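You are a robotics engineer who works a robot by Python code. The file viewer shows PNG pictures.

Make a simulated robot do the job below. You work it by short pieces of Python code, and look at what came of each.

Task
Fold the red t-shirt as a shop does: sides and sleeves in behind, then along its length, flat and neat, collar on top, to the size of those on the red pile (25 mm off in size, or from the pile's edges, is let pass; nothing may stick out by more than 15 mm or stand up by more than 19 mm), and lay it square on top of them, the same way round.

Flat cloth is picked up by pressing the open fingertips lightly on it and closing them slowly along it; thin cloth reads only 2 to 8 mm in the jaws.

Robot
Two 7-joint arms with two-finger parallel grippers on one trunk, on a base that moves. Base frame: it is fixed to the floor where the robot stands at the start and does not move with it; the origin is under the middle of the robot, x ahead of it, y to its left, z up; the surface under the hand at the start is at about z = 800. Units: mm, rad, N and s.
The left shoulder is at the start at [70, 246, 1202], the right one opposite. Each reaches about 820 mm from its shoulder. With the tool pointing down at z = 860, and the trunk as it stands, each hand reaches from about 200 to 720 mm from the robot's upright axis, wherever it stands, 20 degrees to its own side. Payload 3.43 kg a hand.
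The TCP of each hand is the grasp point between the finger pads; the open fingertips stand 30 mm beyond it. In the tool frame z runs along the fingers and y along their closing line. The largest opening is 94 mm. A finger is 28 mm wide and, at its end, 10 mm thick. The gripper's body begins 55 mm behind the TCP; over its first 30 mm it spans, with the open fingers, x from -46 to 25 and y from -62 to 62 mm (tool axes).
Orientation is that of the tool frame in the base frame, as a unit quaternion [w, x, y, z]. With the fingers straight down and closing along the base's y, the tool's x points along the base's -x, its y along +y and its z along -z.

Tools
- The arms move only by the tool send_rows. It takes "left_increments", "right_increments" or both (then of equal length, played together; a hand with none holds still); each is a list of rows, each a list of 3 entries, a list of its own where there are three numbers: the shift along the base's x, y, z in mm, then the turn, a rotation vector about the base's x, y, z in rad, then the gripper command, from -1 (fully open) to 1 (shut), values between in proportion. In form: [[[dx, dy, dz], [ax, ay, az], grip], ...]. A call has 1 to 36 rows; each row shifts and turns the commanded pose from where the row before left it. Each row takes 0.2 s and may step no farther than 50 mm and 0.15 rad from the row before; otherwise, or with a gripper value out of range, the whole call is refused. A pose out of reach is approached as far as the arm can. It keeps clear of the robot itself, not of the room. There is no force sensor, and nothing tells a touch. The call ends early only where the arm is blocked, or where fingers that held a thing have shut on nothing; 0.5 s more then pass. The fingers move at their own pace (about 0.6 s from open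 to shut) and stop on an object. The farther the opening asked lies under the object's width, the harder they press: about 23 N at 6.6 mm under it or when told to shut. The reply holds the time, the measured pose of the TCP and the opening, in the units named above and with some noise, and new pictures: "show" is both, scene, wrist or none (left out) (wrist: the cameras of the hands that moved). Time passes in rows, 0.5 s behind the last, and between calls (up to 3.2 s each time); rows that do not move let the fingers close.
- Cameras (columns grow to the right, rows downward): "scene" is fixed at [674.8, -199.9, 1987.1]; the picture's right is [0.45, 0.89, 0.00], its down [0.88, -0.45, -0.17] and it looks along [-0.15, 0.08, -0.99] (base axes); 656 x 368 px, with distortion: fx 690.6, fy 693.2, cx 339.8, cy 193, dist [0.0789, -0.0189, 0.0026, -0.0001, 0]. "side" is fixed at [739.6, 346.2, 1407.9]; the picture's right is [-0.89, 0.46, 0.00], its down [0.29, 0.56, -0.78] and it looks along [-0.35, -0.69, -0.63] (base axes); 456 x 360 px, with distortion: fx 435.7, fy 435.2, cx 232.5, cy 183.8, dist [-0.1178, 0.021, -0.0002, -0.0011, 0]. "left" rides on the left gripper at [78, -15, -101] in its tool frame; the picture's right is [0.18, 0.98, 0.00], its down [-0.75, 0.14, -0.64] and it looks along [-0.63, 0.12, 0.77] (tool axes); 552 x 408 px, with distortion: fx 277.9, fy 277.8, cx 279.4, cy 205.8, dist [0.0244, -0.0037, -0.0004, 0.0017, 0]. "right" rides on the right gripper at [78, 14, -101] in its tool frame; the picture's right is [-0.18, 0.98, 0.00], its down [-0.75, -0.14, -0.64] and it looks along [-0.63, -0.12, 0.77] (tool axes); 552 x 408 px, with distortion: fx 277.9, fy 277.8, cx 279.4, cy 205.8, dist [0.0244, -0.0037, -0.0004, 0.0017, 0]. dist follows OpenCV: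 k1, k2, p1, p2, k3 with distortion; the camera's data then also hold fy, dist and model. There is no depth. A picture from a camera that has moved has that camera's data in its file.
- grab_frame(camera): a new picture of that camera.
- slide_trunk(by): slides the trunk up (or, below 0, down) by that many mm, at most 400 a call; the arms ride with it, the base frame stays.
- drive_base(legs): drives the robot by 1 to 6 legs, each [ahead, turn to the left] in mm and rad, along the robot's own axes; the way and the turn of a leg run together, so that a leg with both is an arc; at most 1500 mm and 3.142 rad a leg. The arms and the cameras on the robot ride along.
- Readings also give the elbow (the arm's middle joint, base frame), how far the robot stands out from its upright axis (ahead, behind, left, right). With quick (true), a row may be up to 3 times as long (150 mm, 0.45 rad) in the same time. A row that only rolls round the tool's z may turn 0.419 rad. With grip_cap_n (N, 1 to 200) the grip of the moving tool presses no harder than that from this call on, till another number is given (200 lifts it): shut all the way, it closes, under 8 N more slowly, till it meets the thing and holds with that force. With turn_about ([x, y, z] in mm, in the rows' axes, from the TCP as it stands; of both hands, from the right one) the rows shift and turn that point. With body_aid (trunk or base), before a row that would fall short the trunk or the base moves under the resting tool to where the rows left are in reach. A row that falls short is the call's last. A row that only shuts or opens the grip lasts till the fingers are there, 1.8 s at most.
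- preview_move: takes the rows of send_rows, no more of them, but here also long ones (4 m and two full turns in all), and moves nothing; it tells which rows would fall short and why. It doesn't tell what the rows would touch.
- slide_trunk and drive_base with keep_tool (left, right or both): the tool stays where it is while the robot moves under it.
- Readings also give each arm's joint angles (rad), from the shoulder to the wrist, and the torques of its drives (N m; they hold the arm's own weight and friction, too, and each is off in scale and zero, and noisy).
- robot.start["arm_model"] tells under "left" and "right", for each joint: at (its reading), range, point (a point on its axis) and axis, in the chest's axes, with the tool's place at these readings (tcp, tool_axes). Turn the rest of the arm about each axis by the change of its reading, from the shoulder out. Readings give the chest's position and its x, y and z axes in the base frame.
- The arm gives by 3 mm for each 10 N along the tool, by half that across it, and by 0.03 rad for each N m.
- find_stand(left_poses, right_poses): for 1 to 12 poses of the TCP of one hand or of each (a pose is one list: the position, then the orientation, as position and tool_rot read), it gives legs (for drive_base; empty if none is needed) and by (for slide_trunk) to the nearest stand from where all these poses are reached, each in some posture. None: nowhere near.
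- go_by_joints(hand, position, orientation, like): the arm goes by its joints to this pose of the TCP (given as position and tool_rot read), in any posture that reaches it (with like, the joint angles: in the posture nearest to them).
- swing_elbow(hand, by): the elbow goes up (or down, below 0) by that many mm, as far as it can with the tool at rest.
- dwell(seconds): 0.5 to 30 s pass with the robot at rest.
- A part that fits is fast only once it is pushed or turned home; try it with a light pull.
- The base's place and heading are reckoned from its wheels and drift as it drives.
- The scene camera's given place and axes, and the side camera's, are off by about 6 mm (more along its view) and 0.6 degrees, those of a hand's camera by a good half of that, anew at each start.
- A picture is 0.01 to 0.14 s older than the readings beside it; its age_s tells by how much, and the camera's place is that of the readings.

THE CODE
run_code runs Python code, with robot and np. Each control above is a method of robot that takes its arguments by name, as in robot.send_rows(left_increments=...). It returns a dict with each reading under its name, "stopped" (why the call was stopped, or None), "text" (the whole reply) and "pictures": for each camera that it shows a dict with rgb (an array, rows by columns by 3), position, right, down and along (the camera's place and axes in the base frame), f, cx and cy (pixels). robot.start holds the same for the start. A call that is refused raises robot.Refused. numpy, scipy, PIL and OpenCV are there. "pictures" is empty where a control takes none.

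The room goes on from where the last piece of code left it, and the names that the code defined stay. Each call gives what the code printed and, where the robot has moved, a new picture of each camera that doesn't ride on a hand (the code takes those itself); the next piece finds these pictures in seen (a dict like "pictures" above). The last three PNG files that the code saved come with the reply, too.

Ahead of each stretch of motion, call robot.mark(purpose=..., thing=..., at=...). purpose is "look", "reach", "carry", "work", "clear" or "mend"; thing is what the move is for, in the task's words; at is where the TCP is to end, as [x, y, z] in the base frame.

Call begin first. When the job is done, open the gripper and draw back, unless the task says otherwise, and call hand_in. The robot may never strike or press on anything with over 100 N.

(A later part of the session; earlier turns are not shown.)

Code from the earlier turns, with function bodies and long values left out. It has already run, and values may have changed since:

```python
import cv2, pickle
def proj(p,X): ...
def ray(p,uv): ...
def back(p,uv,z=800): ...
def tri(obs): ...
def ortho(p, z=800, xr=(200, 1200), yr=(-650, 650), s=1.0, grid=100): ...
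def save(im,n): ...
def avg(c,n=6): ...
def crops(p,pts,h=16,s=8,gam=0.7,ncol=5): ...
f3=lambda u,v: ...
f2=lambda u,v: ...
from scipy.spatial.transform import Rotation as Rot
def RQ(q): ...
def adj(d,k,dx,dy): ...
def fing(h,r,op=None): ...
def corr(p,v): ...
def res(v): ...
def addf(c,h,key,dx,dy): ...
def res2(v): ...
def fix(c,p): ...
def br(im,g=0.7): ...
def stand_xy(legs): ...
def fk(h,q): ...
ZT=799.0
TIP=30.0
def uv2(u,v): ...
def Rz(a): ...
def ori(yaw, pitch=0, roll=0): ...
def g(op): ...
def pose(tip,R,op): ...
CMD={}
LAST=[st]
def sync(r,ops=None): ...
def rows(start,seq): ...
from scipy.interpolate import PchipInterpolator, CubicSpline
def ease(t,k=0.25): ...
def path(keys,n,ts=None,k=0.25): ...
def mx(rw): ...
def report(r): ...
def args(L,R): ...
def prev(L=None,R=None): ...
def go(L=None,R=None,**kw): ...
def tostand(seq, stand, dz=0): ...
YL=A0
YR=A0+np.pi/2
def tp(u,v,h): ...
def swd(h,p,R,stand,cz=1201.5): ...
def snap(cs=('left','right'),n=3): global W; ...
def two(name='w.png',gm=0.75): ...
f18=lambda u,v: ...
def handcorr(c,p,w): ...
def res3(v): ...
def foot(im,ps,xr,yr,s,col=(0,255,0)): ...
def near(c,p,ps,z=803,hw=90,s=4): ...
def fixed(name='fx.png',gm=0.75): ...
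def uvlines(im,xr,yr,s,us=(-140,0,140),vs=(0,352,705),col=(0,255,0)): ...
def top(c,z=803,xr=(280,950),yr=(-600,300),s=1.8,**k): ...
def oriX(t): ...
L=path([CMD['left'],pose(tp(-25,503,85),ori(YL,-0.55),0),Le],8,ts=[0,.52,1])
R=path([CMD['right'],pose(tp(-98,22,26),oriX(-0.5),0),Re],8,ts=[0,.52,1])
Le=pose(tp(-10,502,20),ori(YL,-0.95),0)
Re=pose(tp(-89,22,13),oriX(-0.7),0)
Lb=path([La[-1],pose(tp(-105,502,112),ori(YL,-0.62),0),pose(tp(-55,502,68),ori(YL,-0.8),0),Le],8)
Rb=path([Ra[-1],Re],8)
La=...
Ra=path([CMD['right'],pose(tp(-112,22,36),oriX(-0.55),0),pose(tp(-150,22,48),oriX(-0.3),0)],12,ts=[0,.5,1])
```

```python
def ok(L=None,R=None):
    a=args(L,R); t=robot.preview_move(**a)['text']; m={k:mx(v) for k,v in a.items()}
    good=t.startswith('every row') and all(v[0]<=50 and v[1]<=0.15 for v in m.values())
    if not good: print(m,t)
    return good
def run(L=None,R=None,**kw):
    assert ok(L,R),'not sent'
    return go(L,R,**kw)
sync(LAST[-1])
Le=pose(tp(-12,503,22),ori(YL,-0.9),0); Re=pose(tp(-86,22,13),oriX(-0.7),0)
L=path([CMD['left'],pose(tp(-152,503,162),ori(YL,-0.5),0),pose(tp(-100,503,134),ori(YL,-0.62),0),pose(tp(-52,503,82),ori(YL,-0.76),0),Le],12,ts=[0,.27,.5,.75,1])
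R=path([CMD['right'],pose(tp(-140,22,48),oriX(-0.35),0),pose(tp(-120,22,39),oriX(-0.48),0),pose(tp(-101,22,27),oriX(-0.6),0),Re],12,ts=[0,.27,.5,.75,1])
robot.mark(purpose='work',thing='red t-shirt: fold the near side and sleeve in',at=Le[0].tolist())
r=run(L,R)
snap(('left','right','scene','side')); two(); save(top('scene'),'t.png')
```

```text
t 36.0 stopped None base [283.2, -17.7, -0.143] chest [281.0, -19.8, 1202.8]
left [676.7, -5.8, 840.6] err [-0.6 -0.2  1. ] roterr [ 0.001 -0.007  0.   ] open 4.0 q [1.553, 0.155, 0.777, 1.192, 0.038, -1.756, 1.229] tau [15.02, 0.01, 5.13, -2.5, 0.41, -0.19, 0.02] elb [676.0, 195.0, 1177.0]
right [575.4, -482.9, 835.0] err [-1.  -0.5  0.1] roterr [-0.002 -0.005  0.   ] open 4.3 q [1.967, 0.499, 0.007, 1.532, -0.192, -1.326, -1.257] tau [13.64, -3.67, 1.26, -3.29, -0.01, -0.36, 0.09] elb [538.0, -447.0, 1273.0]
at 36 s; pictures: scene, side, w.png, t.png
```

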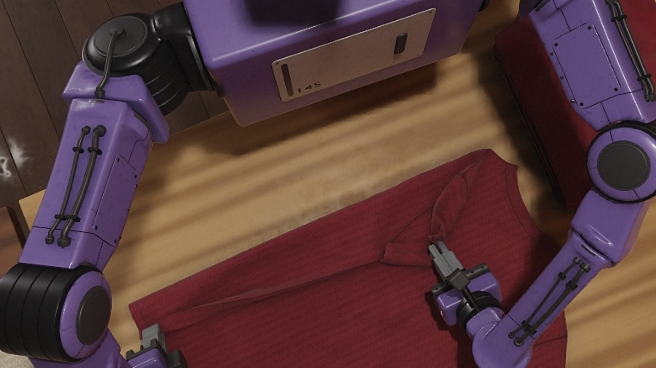

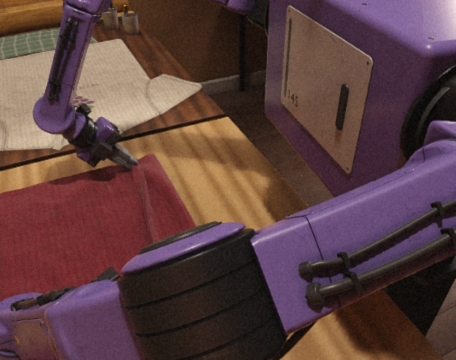

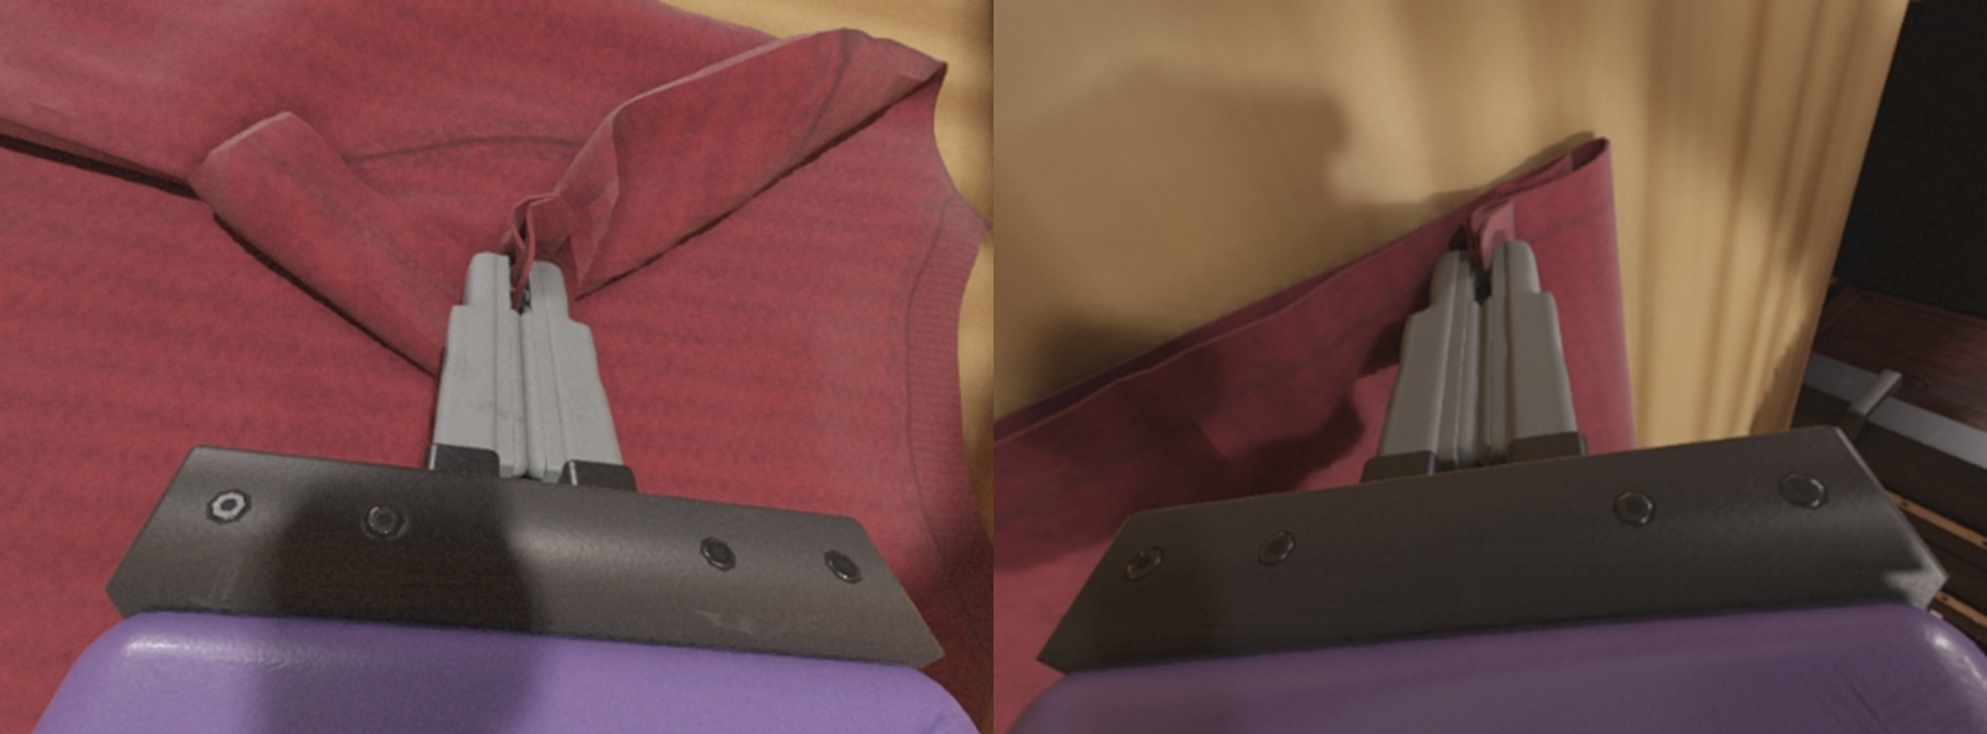

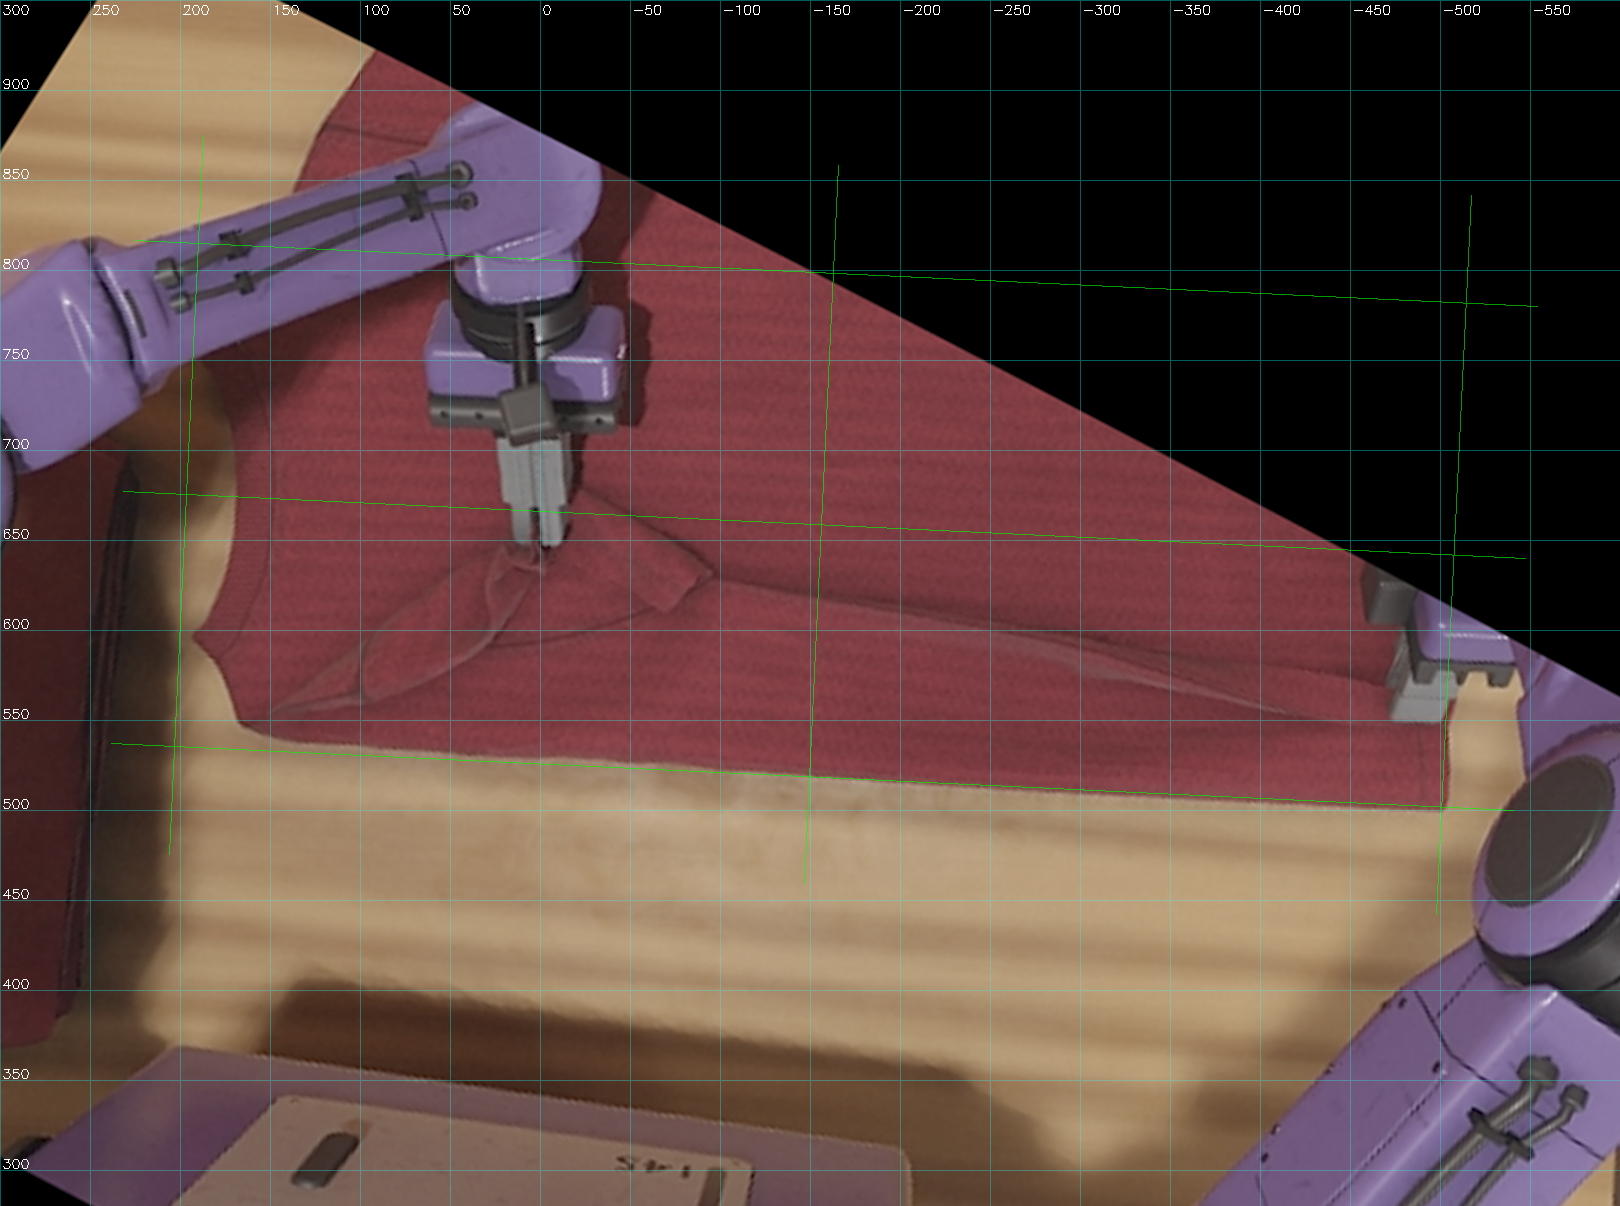

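```python
R=path([CMD['right'],pose(tp(-84,22,14),oriX(-0.35),14),pose(tp(-74,24,10.5),oriX(0),26),pose(tp(-40,28,9.5),oriX(0),26),pose(tp(5,32,9),oriX(0),26),pose(tp(35,34,40),oriX(0),36)],14,ts=[0,.17,.36,.6,.83,1],k=0.12)
L=path([CMD['left'],pose(tp(-12,503,19),ori(YL,-0.7),14),pose(tp(-12,503,15),ori(YL,-0.45),40),pose(tp(-12,503,13),ori(YL,-0.3),62),pose(tp(-25,503,45),ori(YL,-0.1),62)],14,ts=[0,.2,.48,.72,1],k=0.12)
robot.mark(purpose='clear',thing='red t-shirt: let go of the near flap and smooth its edge',at=R[-1][0].tolist())
r=run(L,R)
snap(('left','right','scene','side')); two(); save(top('scene'),'t.png')
```

```text
{'left_increments': (np.float64(13.4), np.float64(0.08)), 'right_increments': (np.float64(20.6), np.float64(0.191))} every row is in reach
Traceback (most recent call last):
  File "code23", line 5, in <module>
    r=run(L,R)
  File "code22", line 8, in run
    assert ok(L,R),'not sent'
           ~~^^^^^
AssertionError: not sent
at 36 s; pictures: scene, side
```

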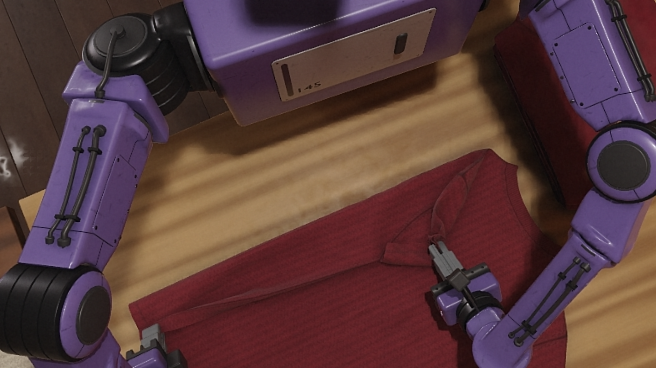

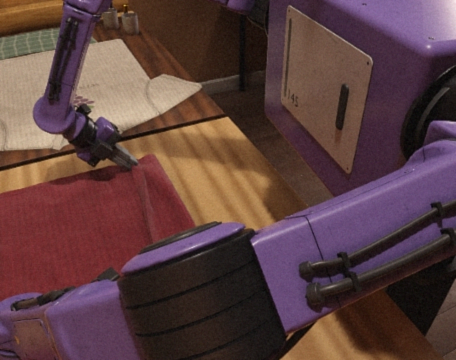

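```python
def path(keys,n,ts=None,k=0.25):
    ts=np.linspace(0,1,len(keys)) if ts is None else np.array(ts,float)
    R0=keys[0][1]
    A=np.array([np.r_[p+R.apply([0,0,TIP]),(R*R0.inv()).as_rotvec(),op] for p,R,op in keys])
    B=PchipInterpolator(ts,A)(np.clip(ease(np.arange(1,n+1)/n,k),0,1) if k else np.arange(1,n+1)/n)
    return [pose(b[:3],Rot.from_rotvec(b[3:6])*R0,float(b[6])) for b in B]
R=path([CMD['right'],pose(tp(-84,22,15),oriX(-0.35),14),pose(tp(-76,24,10.5),oriX(0),26),pose(tp(-40,28,9.5),oriX(0),26),pose(tp(5,32,9),oriX(0),26),pose(tp(35,34,40),oriX(0),36)],16,ts=[0,.21,.45,.64,.84,1],k=0.12)
L=path([CMD['left'],pose(tp(-12,503,19),ori(YL,-0.7),14),pose(tp(-12,503,15),ori(YL,-0.45),40),pose(tp(-12,503,13),ori(YL,-0.3),62),pose(tp(-25,503,45),ori(YL,-0.1),62)],16,ts=[0,.2,.48,.75,1],k=0.12)
robot.mark(purpose='clear',thing='red t-shirt: let go of the near flap and smooth its edge',at=R[-1][0].tolist())
r=run(L,R)
snap(('left','right','scene','side')); two(); save(top('scene'),'t.png')
```

```text
t 40.0 stopped None base [283.3, -17.7, -0.143] chest [281.4, -20.2, 1202.6]
left [643.9, -4.0, 873.8] err [ 0.   0.  -0.1] roterr [-0.002  0.002 -0.001] open 60.7 q [2.147, 0.087, 0.59, 2.042, -0.873, -0.665, 1.571] tau [11.55, 3.28, 4.42, -2.2, 0.17, -0.04, 0.0] elb [642.0, 184.0, 1340.0]
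right [678.2, -475.5, 869.4] err [-0.4 -0.3  0.4] roterr [ 0.     0.003 -0.001] open 37.0 q [2.283, 0.602, -0.016, 1.78, -0.611, -0.627, -1.304] tau [13.44, -5.32, 3.0, -3.35, 0.04, 0.02, 0.04] elb [488.0, -466.0, 1336.0]
at 40 s; pictures: scene, side, w.png, t.png
```

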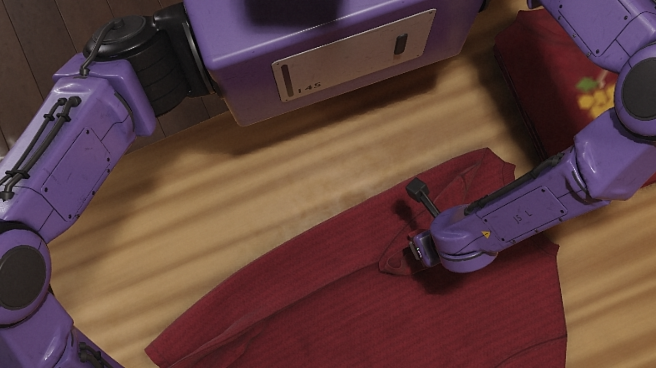

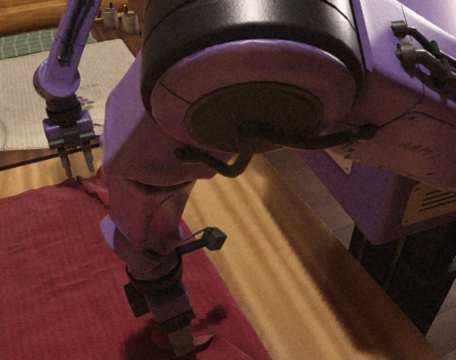

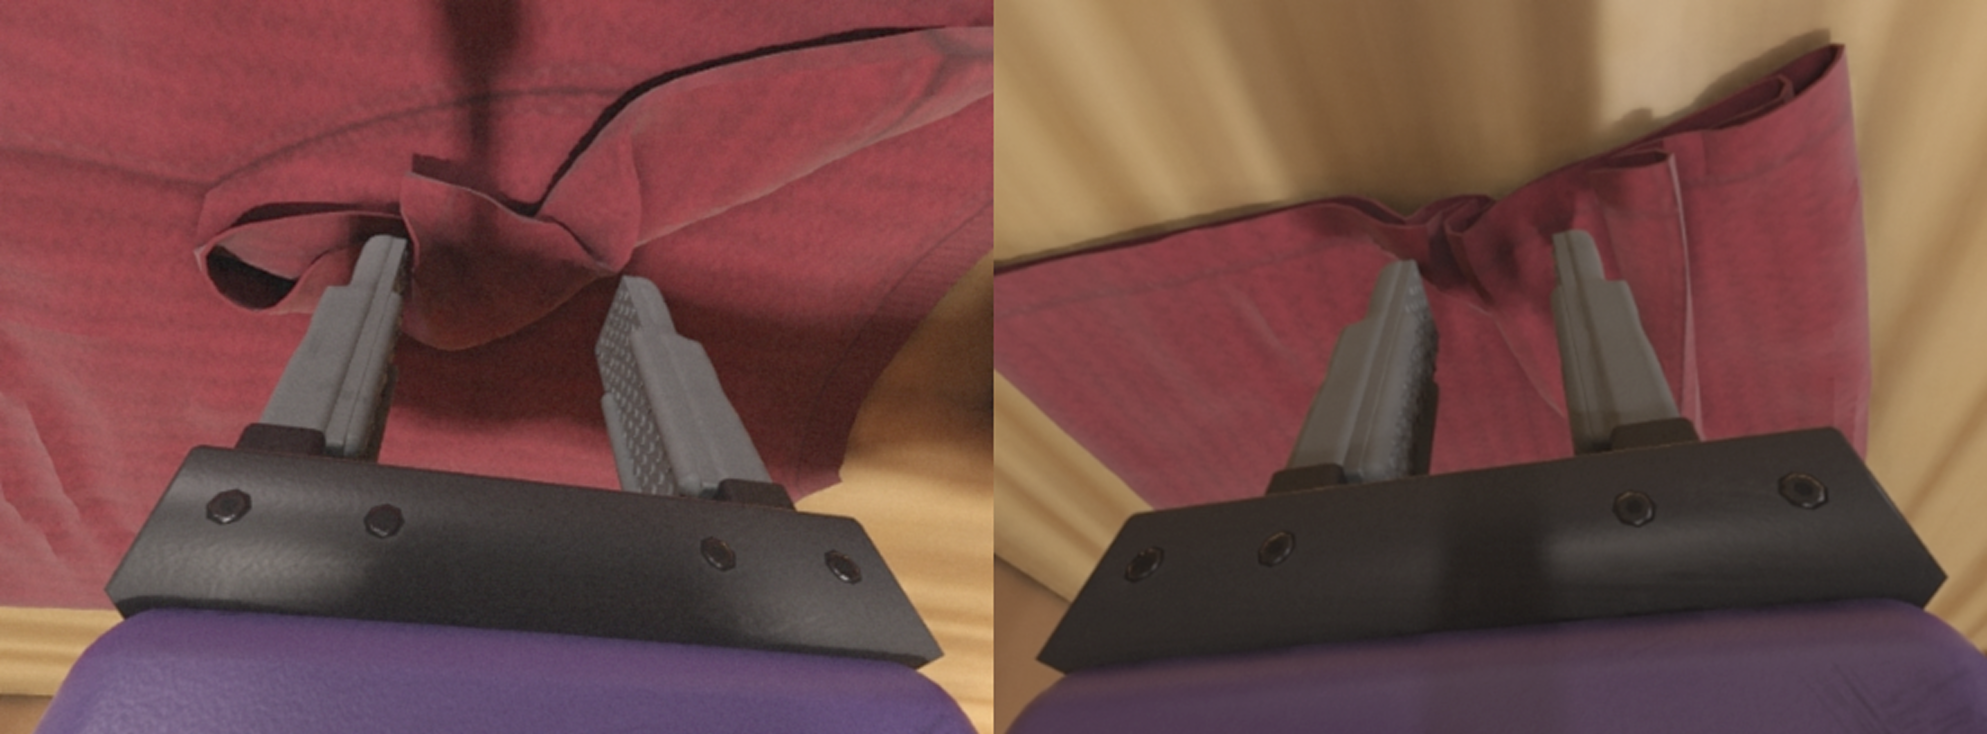

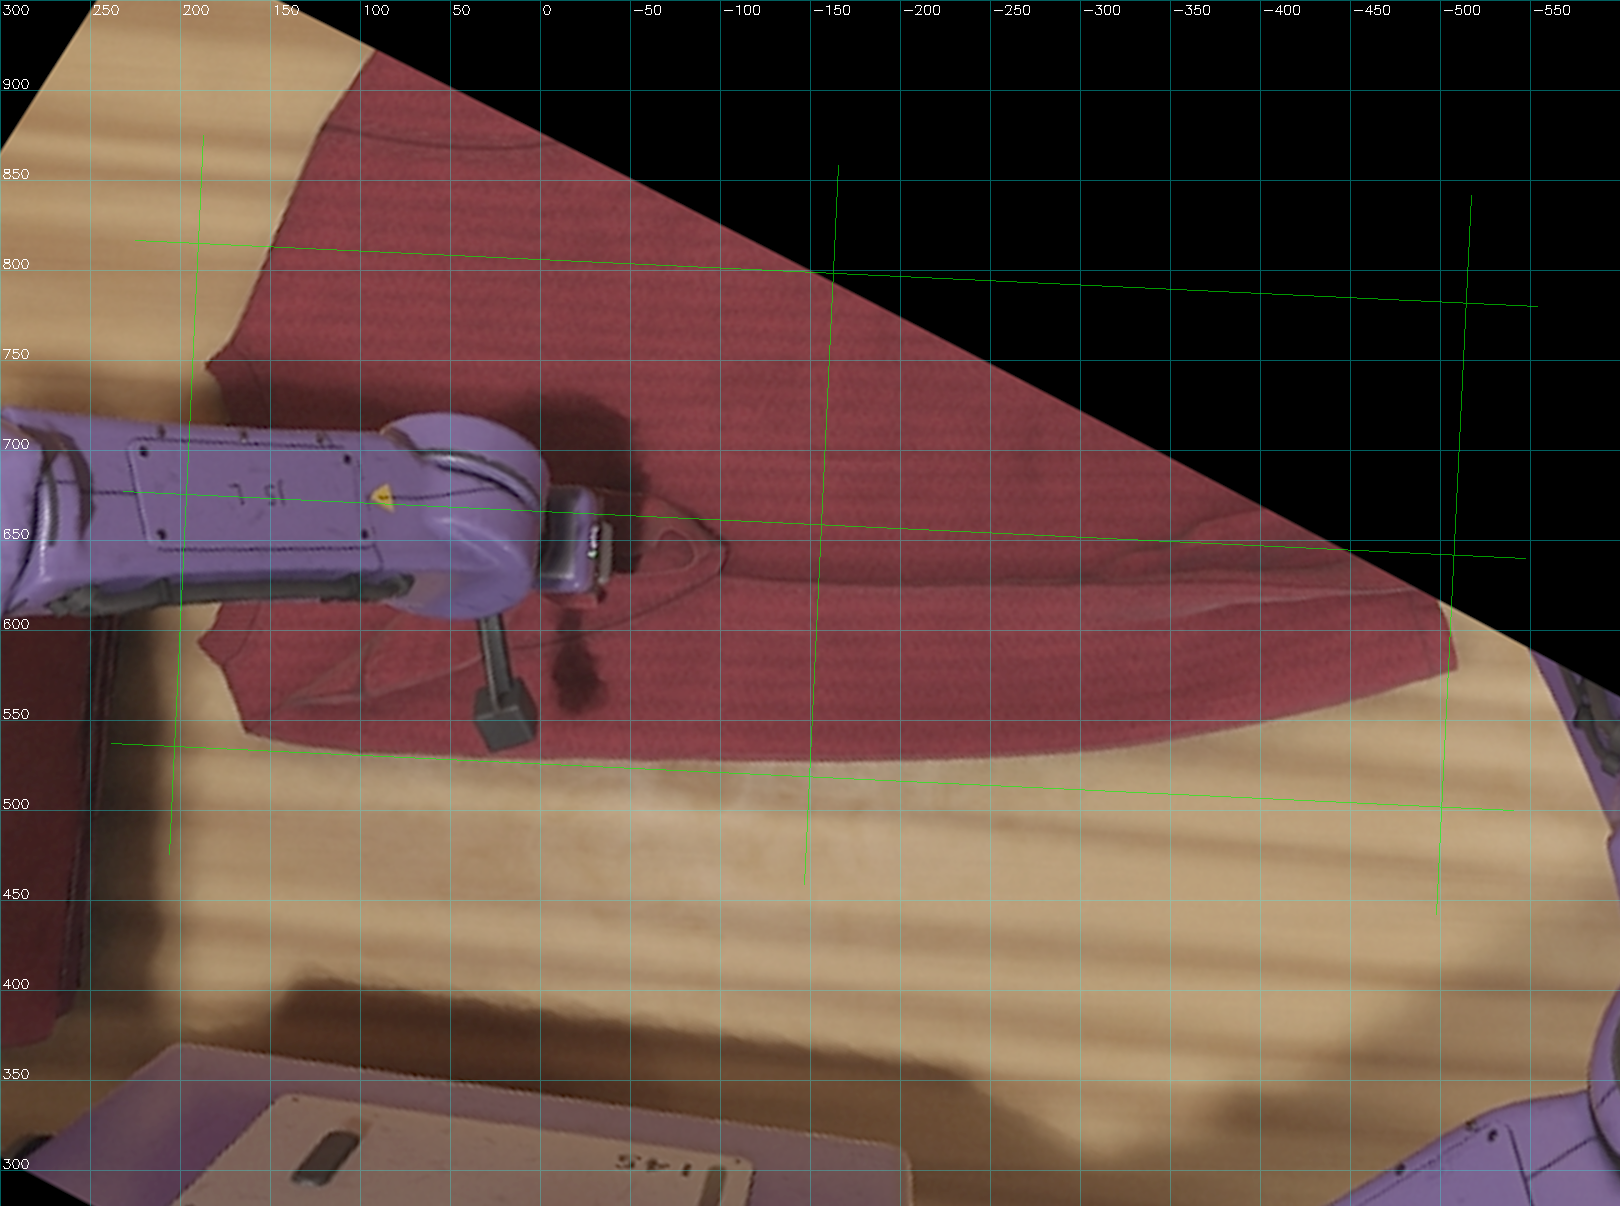

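```python
save(top('right',z=806,xr=(480,900),yr=(-580,-300),s=3),'r.png')
save(top('left',z=812,xr=(500,800),yr=(-160,200),s=4),'l.png')
save(cv2.resize(br(avg('side',6)['rgb'][120:260,0:170]),None,fx=7,fy=7,interpolation=cv2.INTER_CUBIC),'side3.png')
```

```text
at 40 s; pictures: r.png, l.png, side3.png
```

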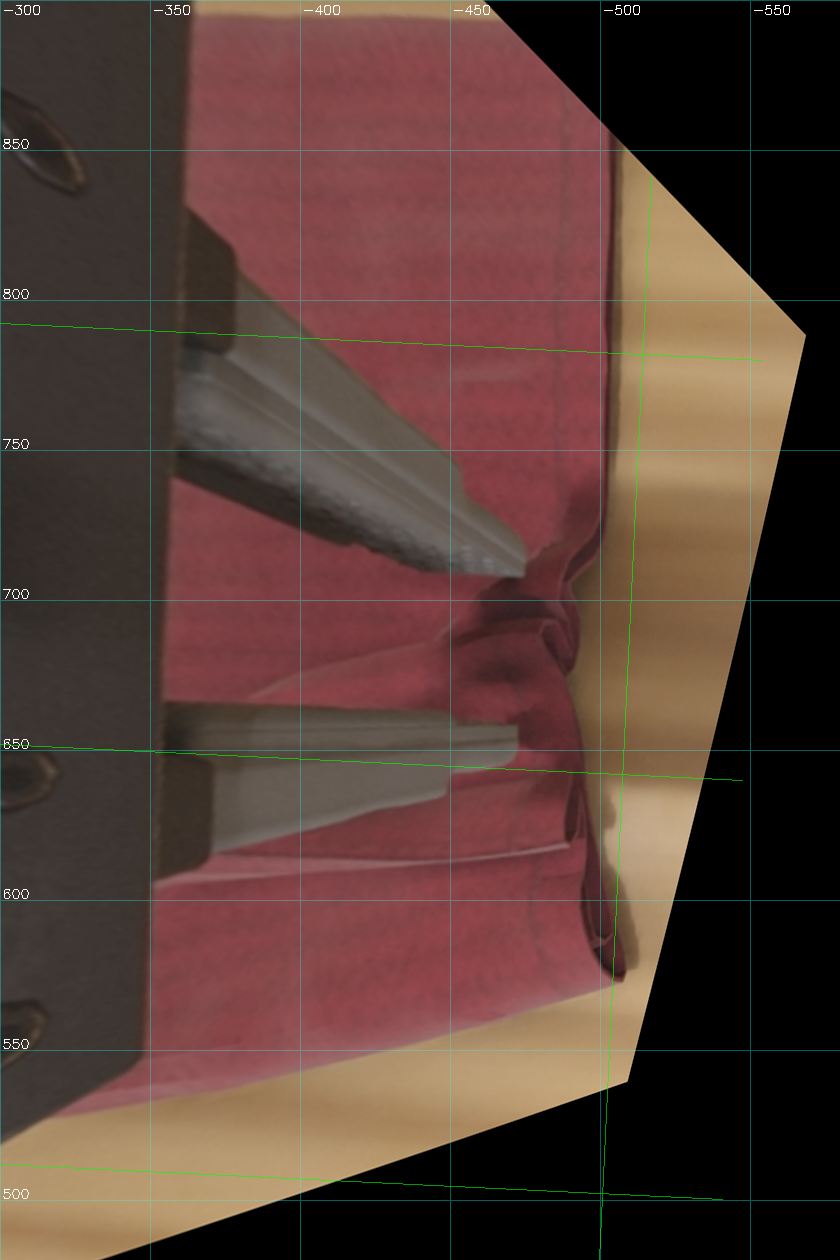

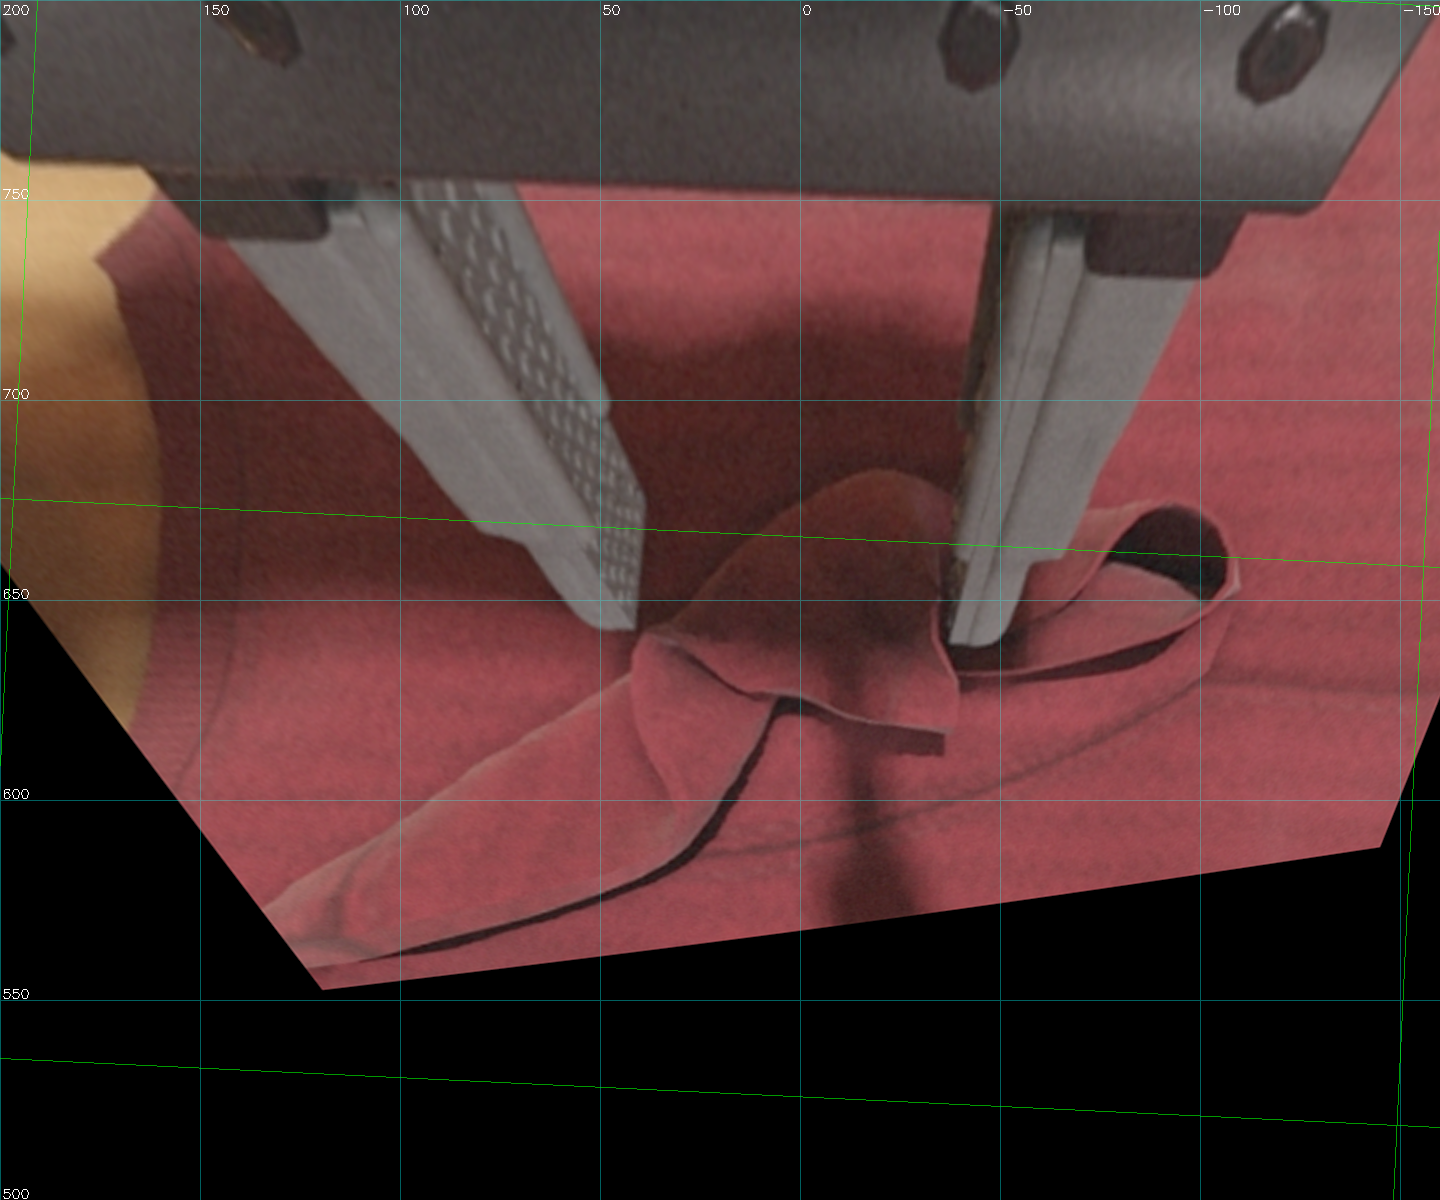

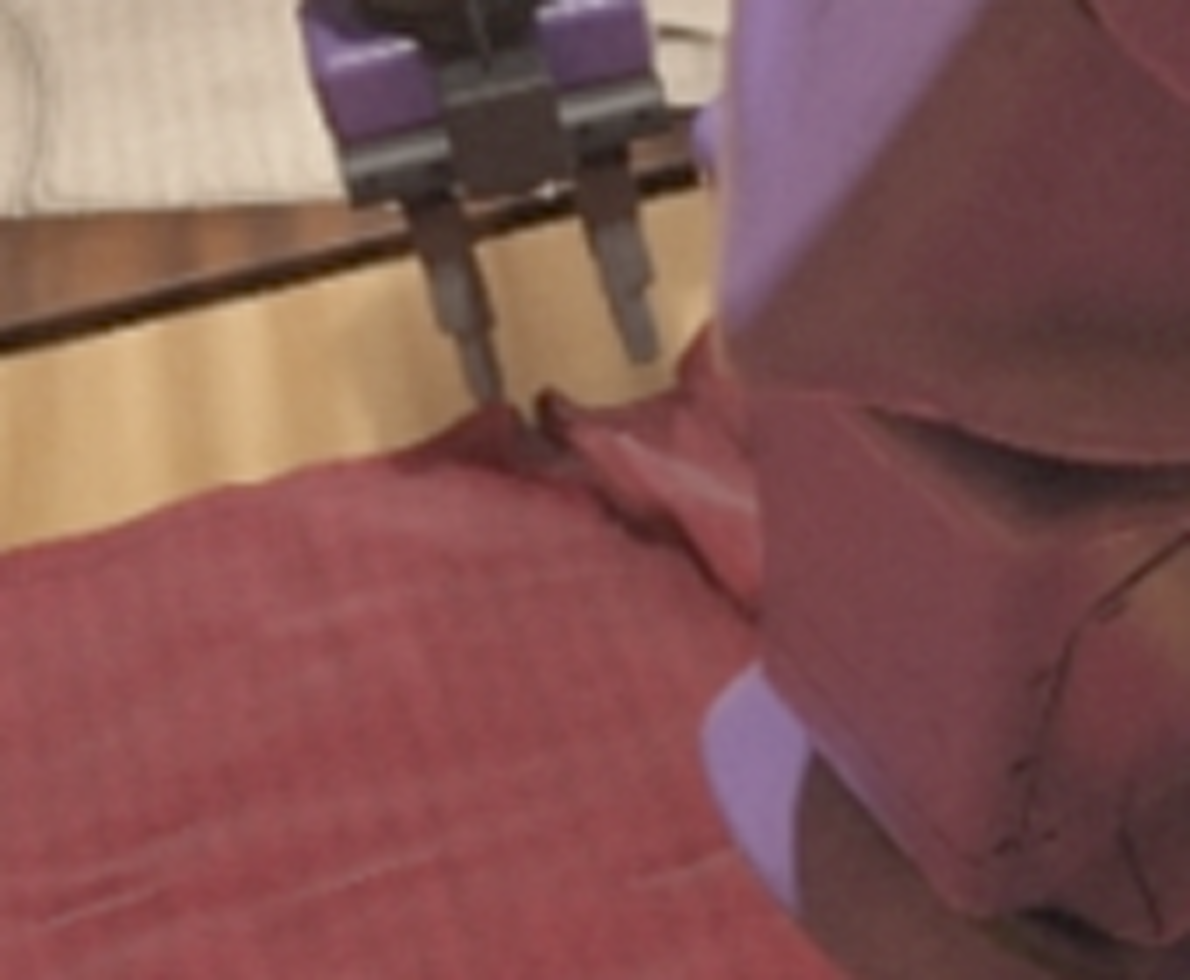

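```python
Wa=dict(W)
def xyh(x,y,h): return np.array([x,y,ZT+h],float)
R1=path([CMD['right'],pose(xyh(620,-473,36),ori(YR+0.15),20),pose(xyh(594,-472,18),ori(YR+0.22),14),pose(xyh(594,-472,4.5),ori(YR+0.22),14)],8,ts=[0,.5,.8,1])
R2=path([R1[-1],pose(xyh(527,-471,4.5),ori(YR),14)],7)
L=path([CMD['left'],pose(xyh(595,-28,38),ori(YL,0.0),30)],8); L+= [L[-1]]*7
robot.mark(purpose='mend',thing='red t-shirt: hem corner dragged out of place',at=R2[-1][0].tolist())
r=run(L,R1+R2)
snap(('left','right','scene','side')); two(); save(top('scene'),'t.png'); save(top('right',z=805,xr=(420,950),yr=(-580,-200),s=2),'r.png')
```

```text
t 43.6 stopped None base [283.3, -17.7, -0.143] chest [281.5, -19.3, 1202.0]
left [594.9, -27.6, 867.0] err [-0.1  0.4  0. ] roterr [-0.002 -0.004 -0.001] open 29.7 q [2.283, -0.211, 0.606, 2.157, -1.054, -0.414, 1.895] tau [10.11, 5.3, 2.58, -1.86, 0.05, 0.01, 0.07] elb [601.0, 104.0, 1366.0]
right [527.9, -471.1, 836.1] err [ 0.9 -0.1  2.6] roterr [ 0.001 -0.007 -0.001] open 13.5 q [2.367, 0.522, -0.394, 2.196, -0.927, -0.079, -1.347] tau [7.83, -4.29, -0.78, 0.51, 0.11, -0.52, 0.09] elb [481.0, -455.0, 1358.0]
at 44 s; pictures: scene, side, w.png, t.png, r.png
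```

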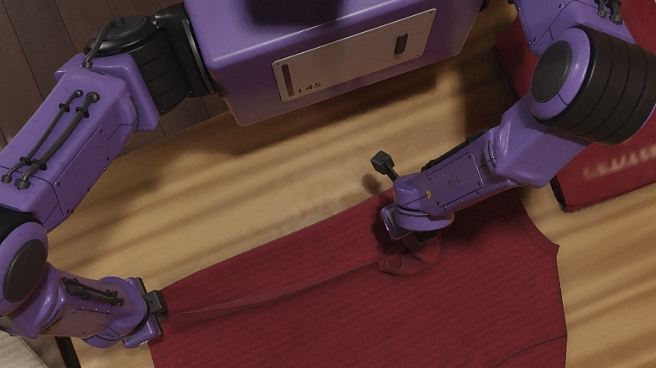

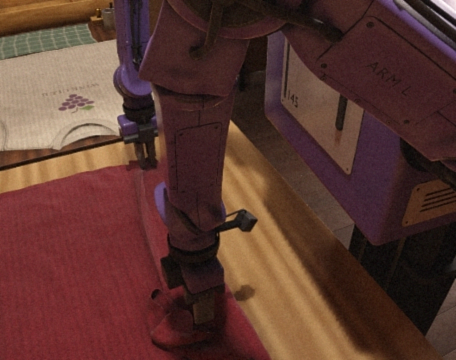

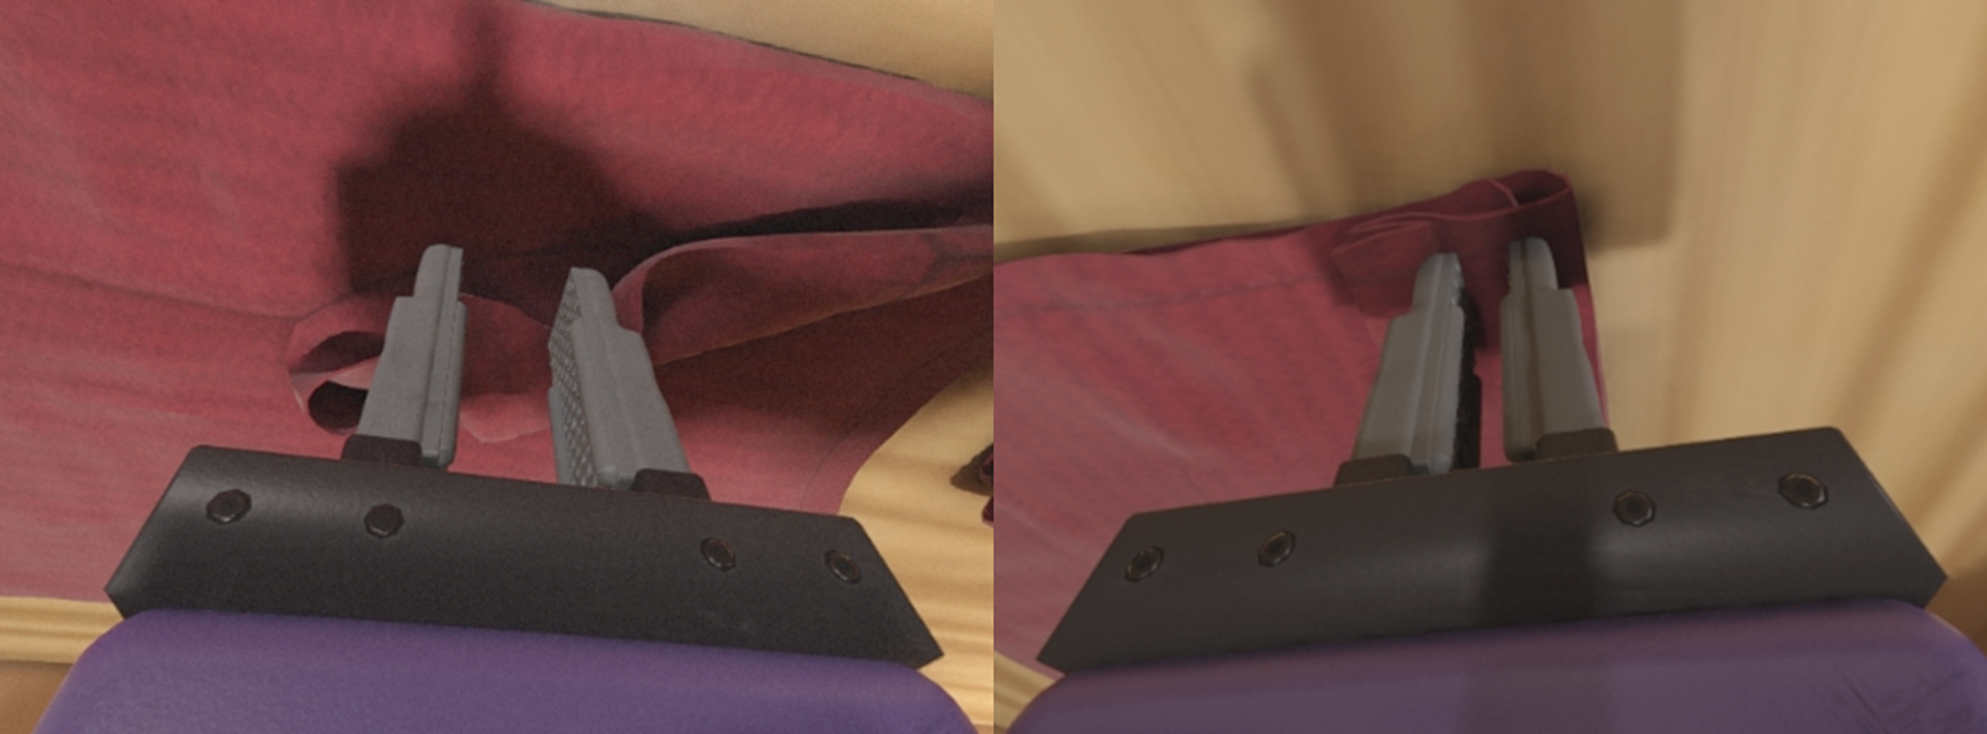

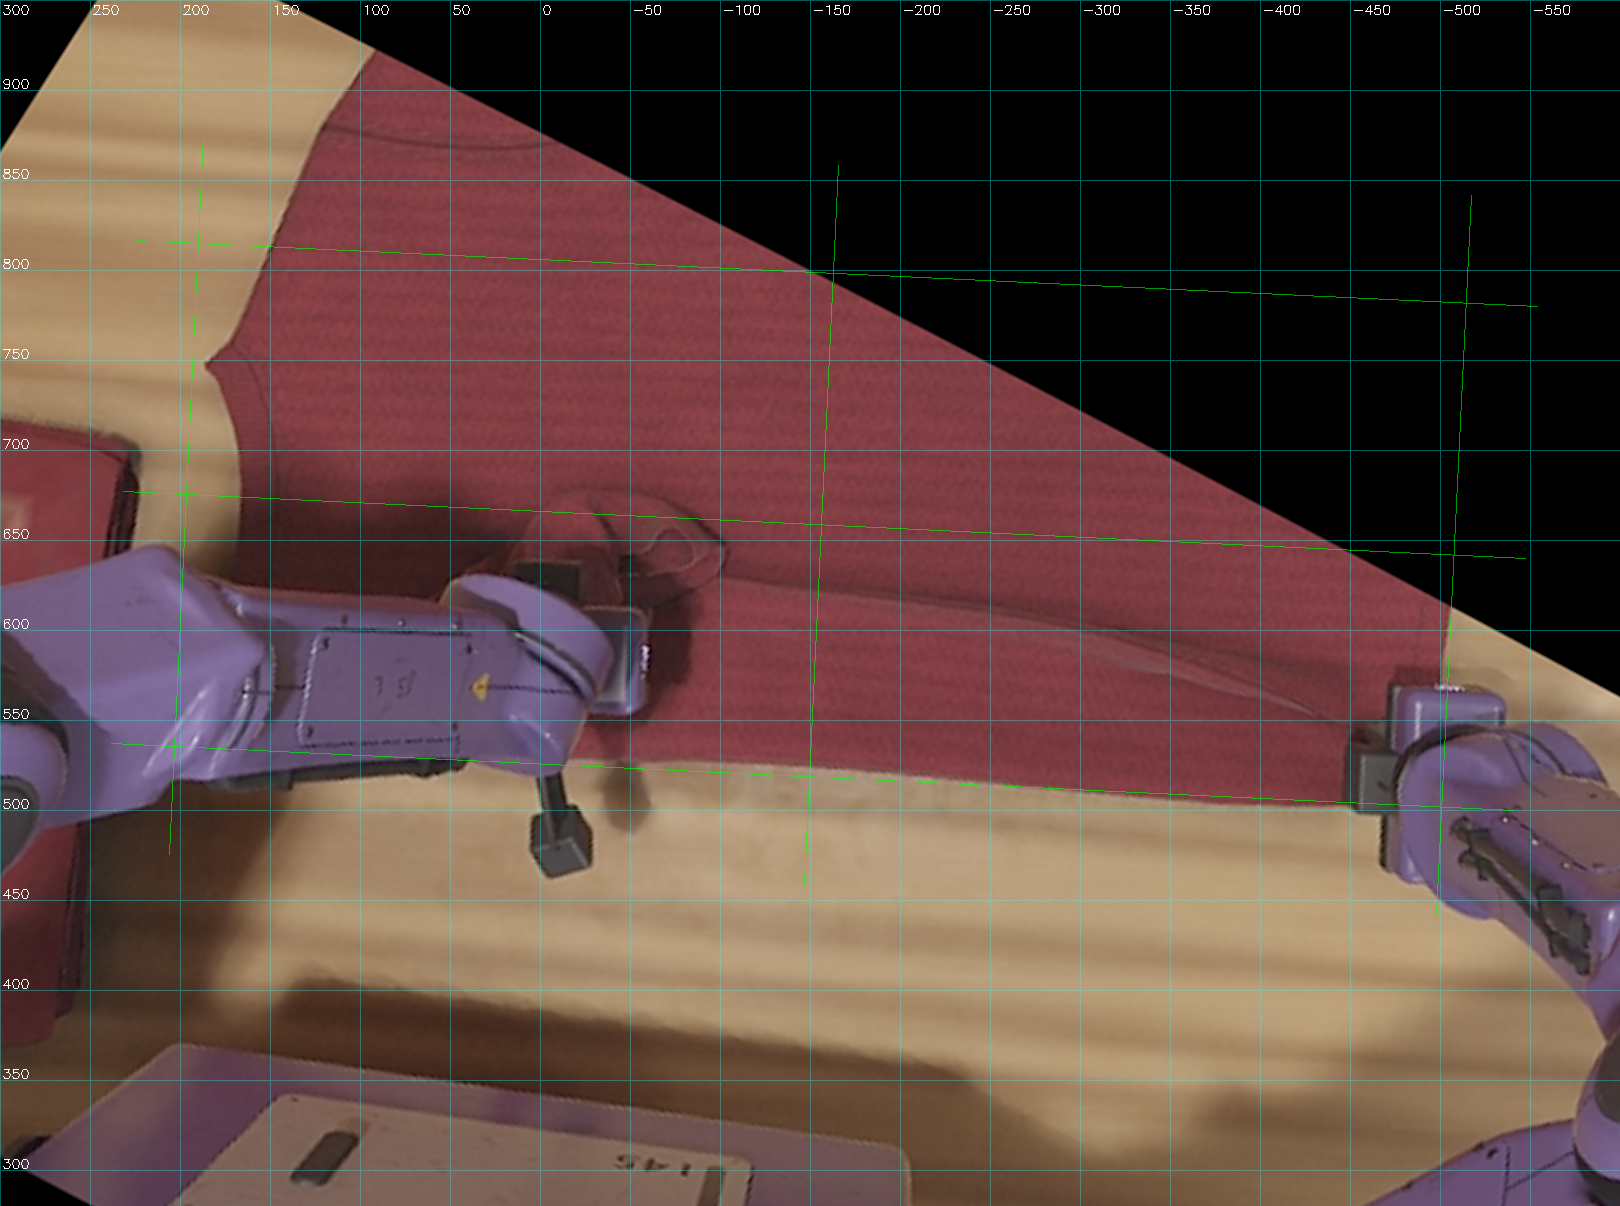

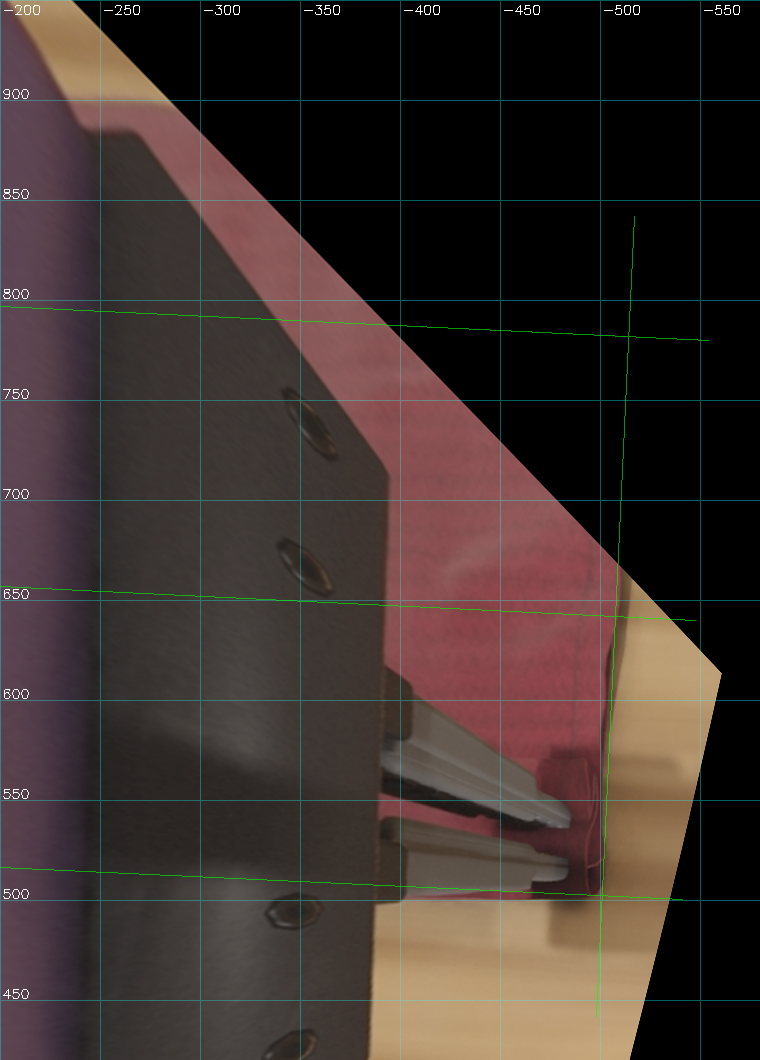

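```python
from scipy.ndimage import gaussian_filter, uniform_filter
Wb={'left':fix('left',avg('left',10))}
def gry(im): return np.log(im.astype(np.float32).mean(2)+8)
def sweep(views,xr,yr,zs,s=2,win=9):
    sc=[]
    for z in zs:
        ims=[]
        for p in views:
            G=gry(ortho(p,z,xr,yr,s,0)); G=gaussian_filter(G,0.8)-gaussian_filter(G,4*s/2); ims.append(G)
        tot=0;n=0
        for i in range(len(ims)):
            for j in range(i):
                a,b=ims[i],ims[j]; f=lambda x:gaussian_filter(x,win*s/2.5)
                tot=tot+f(a*b)/np.sqrt(f(a*a)*f(b*b)+1e-12); n+=1
        sc.append(tot/n)
    sc=np.array(sc); return np.array(zs)[sc.argmax(0)],sc.max(0)
xr,yr=(540,720),(-130,140)
a=cv2.resize(br(Wa['left']['rgb'],0.55)[40:240,80:460],None,fx=4,fy=4,interpolation=cv2.INTER_CUBIC)
b=cv2.resize(br(Wb['left']['rgb'],0.5)[70:270,100:480],None,fx=4,fy=4,interpolation=cv2.INTER_CUBIC)
save(np.vstack([a,b]),'ab.png')
Z,Cf=sweep([Wa['left'],Wb['left']],xr,yr,np.arange(798,845,1.0),s=2,win=8)
col=cv2.applyColorMap(np.clip((Z-798)/46*255,0,255).astype(np.uint8),cv2.COLORMAP_TURBO)[...,::-1].copy(); col[Cf<0.45]=0
save(cv2.resize(np.hstack([br(ortho(Wa['left'],815,xr,yr,2,20)),col]),None,fx=1.7,fy=1.7),'z.png')
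np.set_printoptions(linewidth=250,suppress=True)
print('y',np.arange(yr[1],yr[0],-10)); 
for i in range(0,Z.shape[0],20): print(xr[1]-i//2,' '.join('%3d'%(Z[i,j]-799) if Cf[i,j]>0.45 else '  .' for j in range(0,Z.shape[1],20)))
```

```text
y [ 140  130  120  110  100   90   80   70   60   50   40   30   20   10    0  -10  -20  -30  -40  -50  -60  -70  -80  -90 -100 -110 -120]
720   .   .   .  36   .   .   .   .   .   .   .   .   .  22   8   .   7  42  32   .   .   .   .   .  41   4   4
710   .   .   .   .   .   .   .   .   .   .   .   .   .   .   .   .   .   .   .   .   .   .   .   .   .   5   4
700   8   .   .   5   .  24   .   .   .   .   .   .   .   .   .   .   .   .   .   .   .   .   1   .  22  21   5
690   .   .   .   9   .   .  28   .   .   .   .   .   .   .   .   .   .   .   .   .   .   .   .   .   .   .   4
680   5   .   .   9   .   .   .  34   .   .   .   .   .   .   .   .   .   .   .   .   .   .   .   .   .   .   4
670   6   .   .  11   .   .   .   .   .   .   .   .   .   .  22  21   .   .  31  19  18   .   .  44   .   .   5
660   .   .   .   .   1   2   .   .   .   .   .   .   .   .   .   .   .   .  20   .   .  23   .   .  31  11   .
650   8   .   .   .   .   .   .   .   .   .   .   .   .   .   .   .   .   .  18   .   .  23  24  45  39   .   5
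640   8   8   .   .  11  10   .   .   .   .   .   .   .   .   .   .   .   .  19  45   .   .   .  19   .   .   .
630   .   .   8   .   .  10   .   .   .  17   .   .   .   .   .   .  42  -1   .   .   .  35  17  17  17  17  17
620   7   9   .   9  10   .   .  19  18  17   .   .   .   .   .  11   1  -1   .   .   .   .  11  14  17  18  18
610   9   .   .   .   .   .  20  20  19   .   .   .  -1   .   .   .   .   .   .   .   .   9  42  15  17  19  18
600   8  10   5   .   .  22  21  21   .   .   .   0  -1   .   .   .  10   9   .   .   .   .   .  17  18  18  15
590  16   .   .  28  27  24   .   .   .   .   8   4   .   .  25  10  11   .   .   .   .   .   .   .   .   .   .
580  12  17   .  29  30  32   .  21  18  14  10   6   .   .   .   .   .   .   .   .   .   .   .   .   .   .   .
570  13  17  20  28  35  25  24  21   5   6  45  45   .   .   .   .  21  18   .   .   .   .   .   .   .   .   .
560  17  20  24  27  37  39  40  41  42  43  44  45   .   .   .   .   .   .   .   .   .   .   .   .   .   .   .
550   9  20  28  35   .   .  40  42   .   .   .   .   .   .   .   .   .   .   .   .   .   .   .   .   .   .   .
at 44 s; pictures: ab.png, z.png
```

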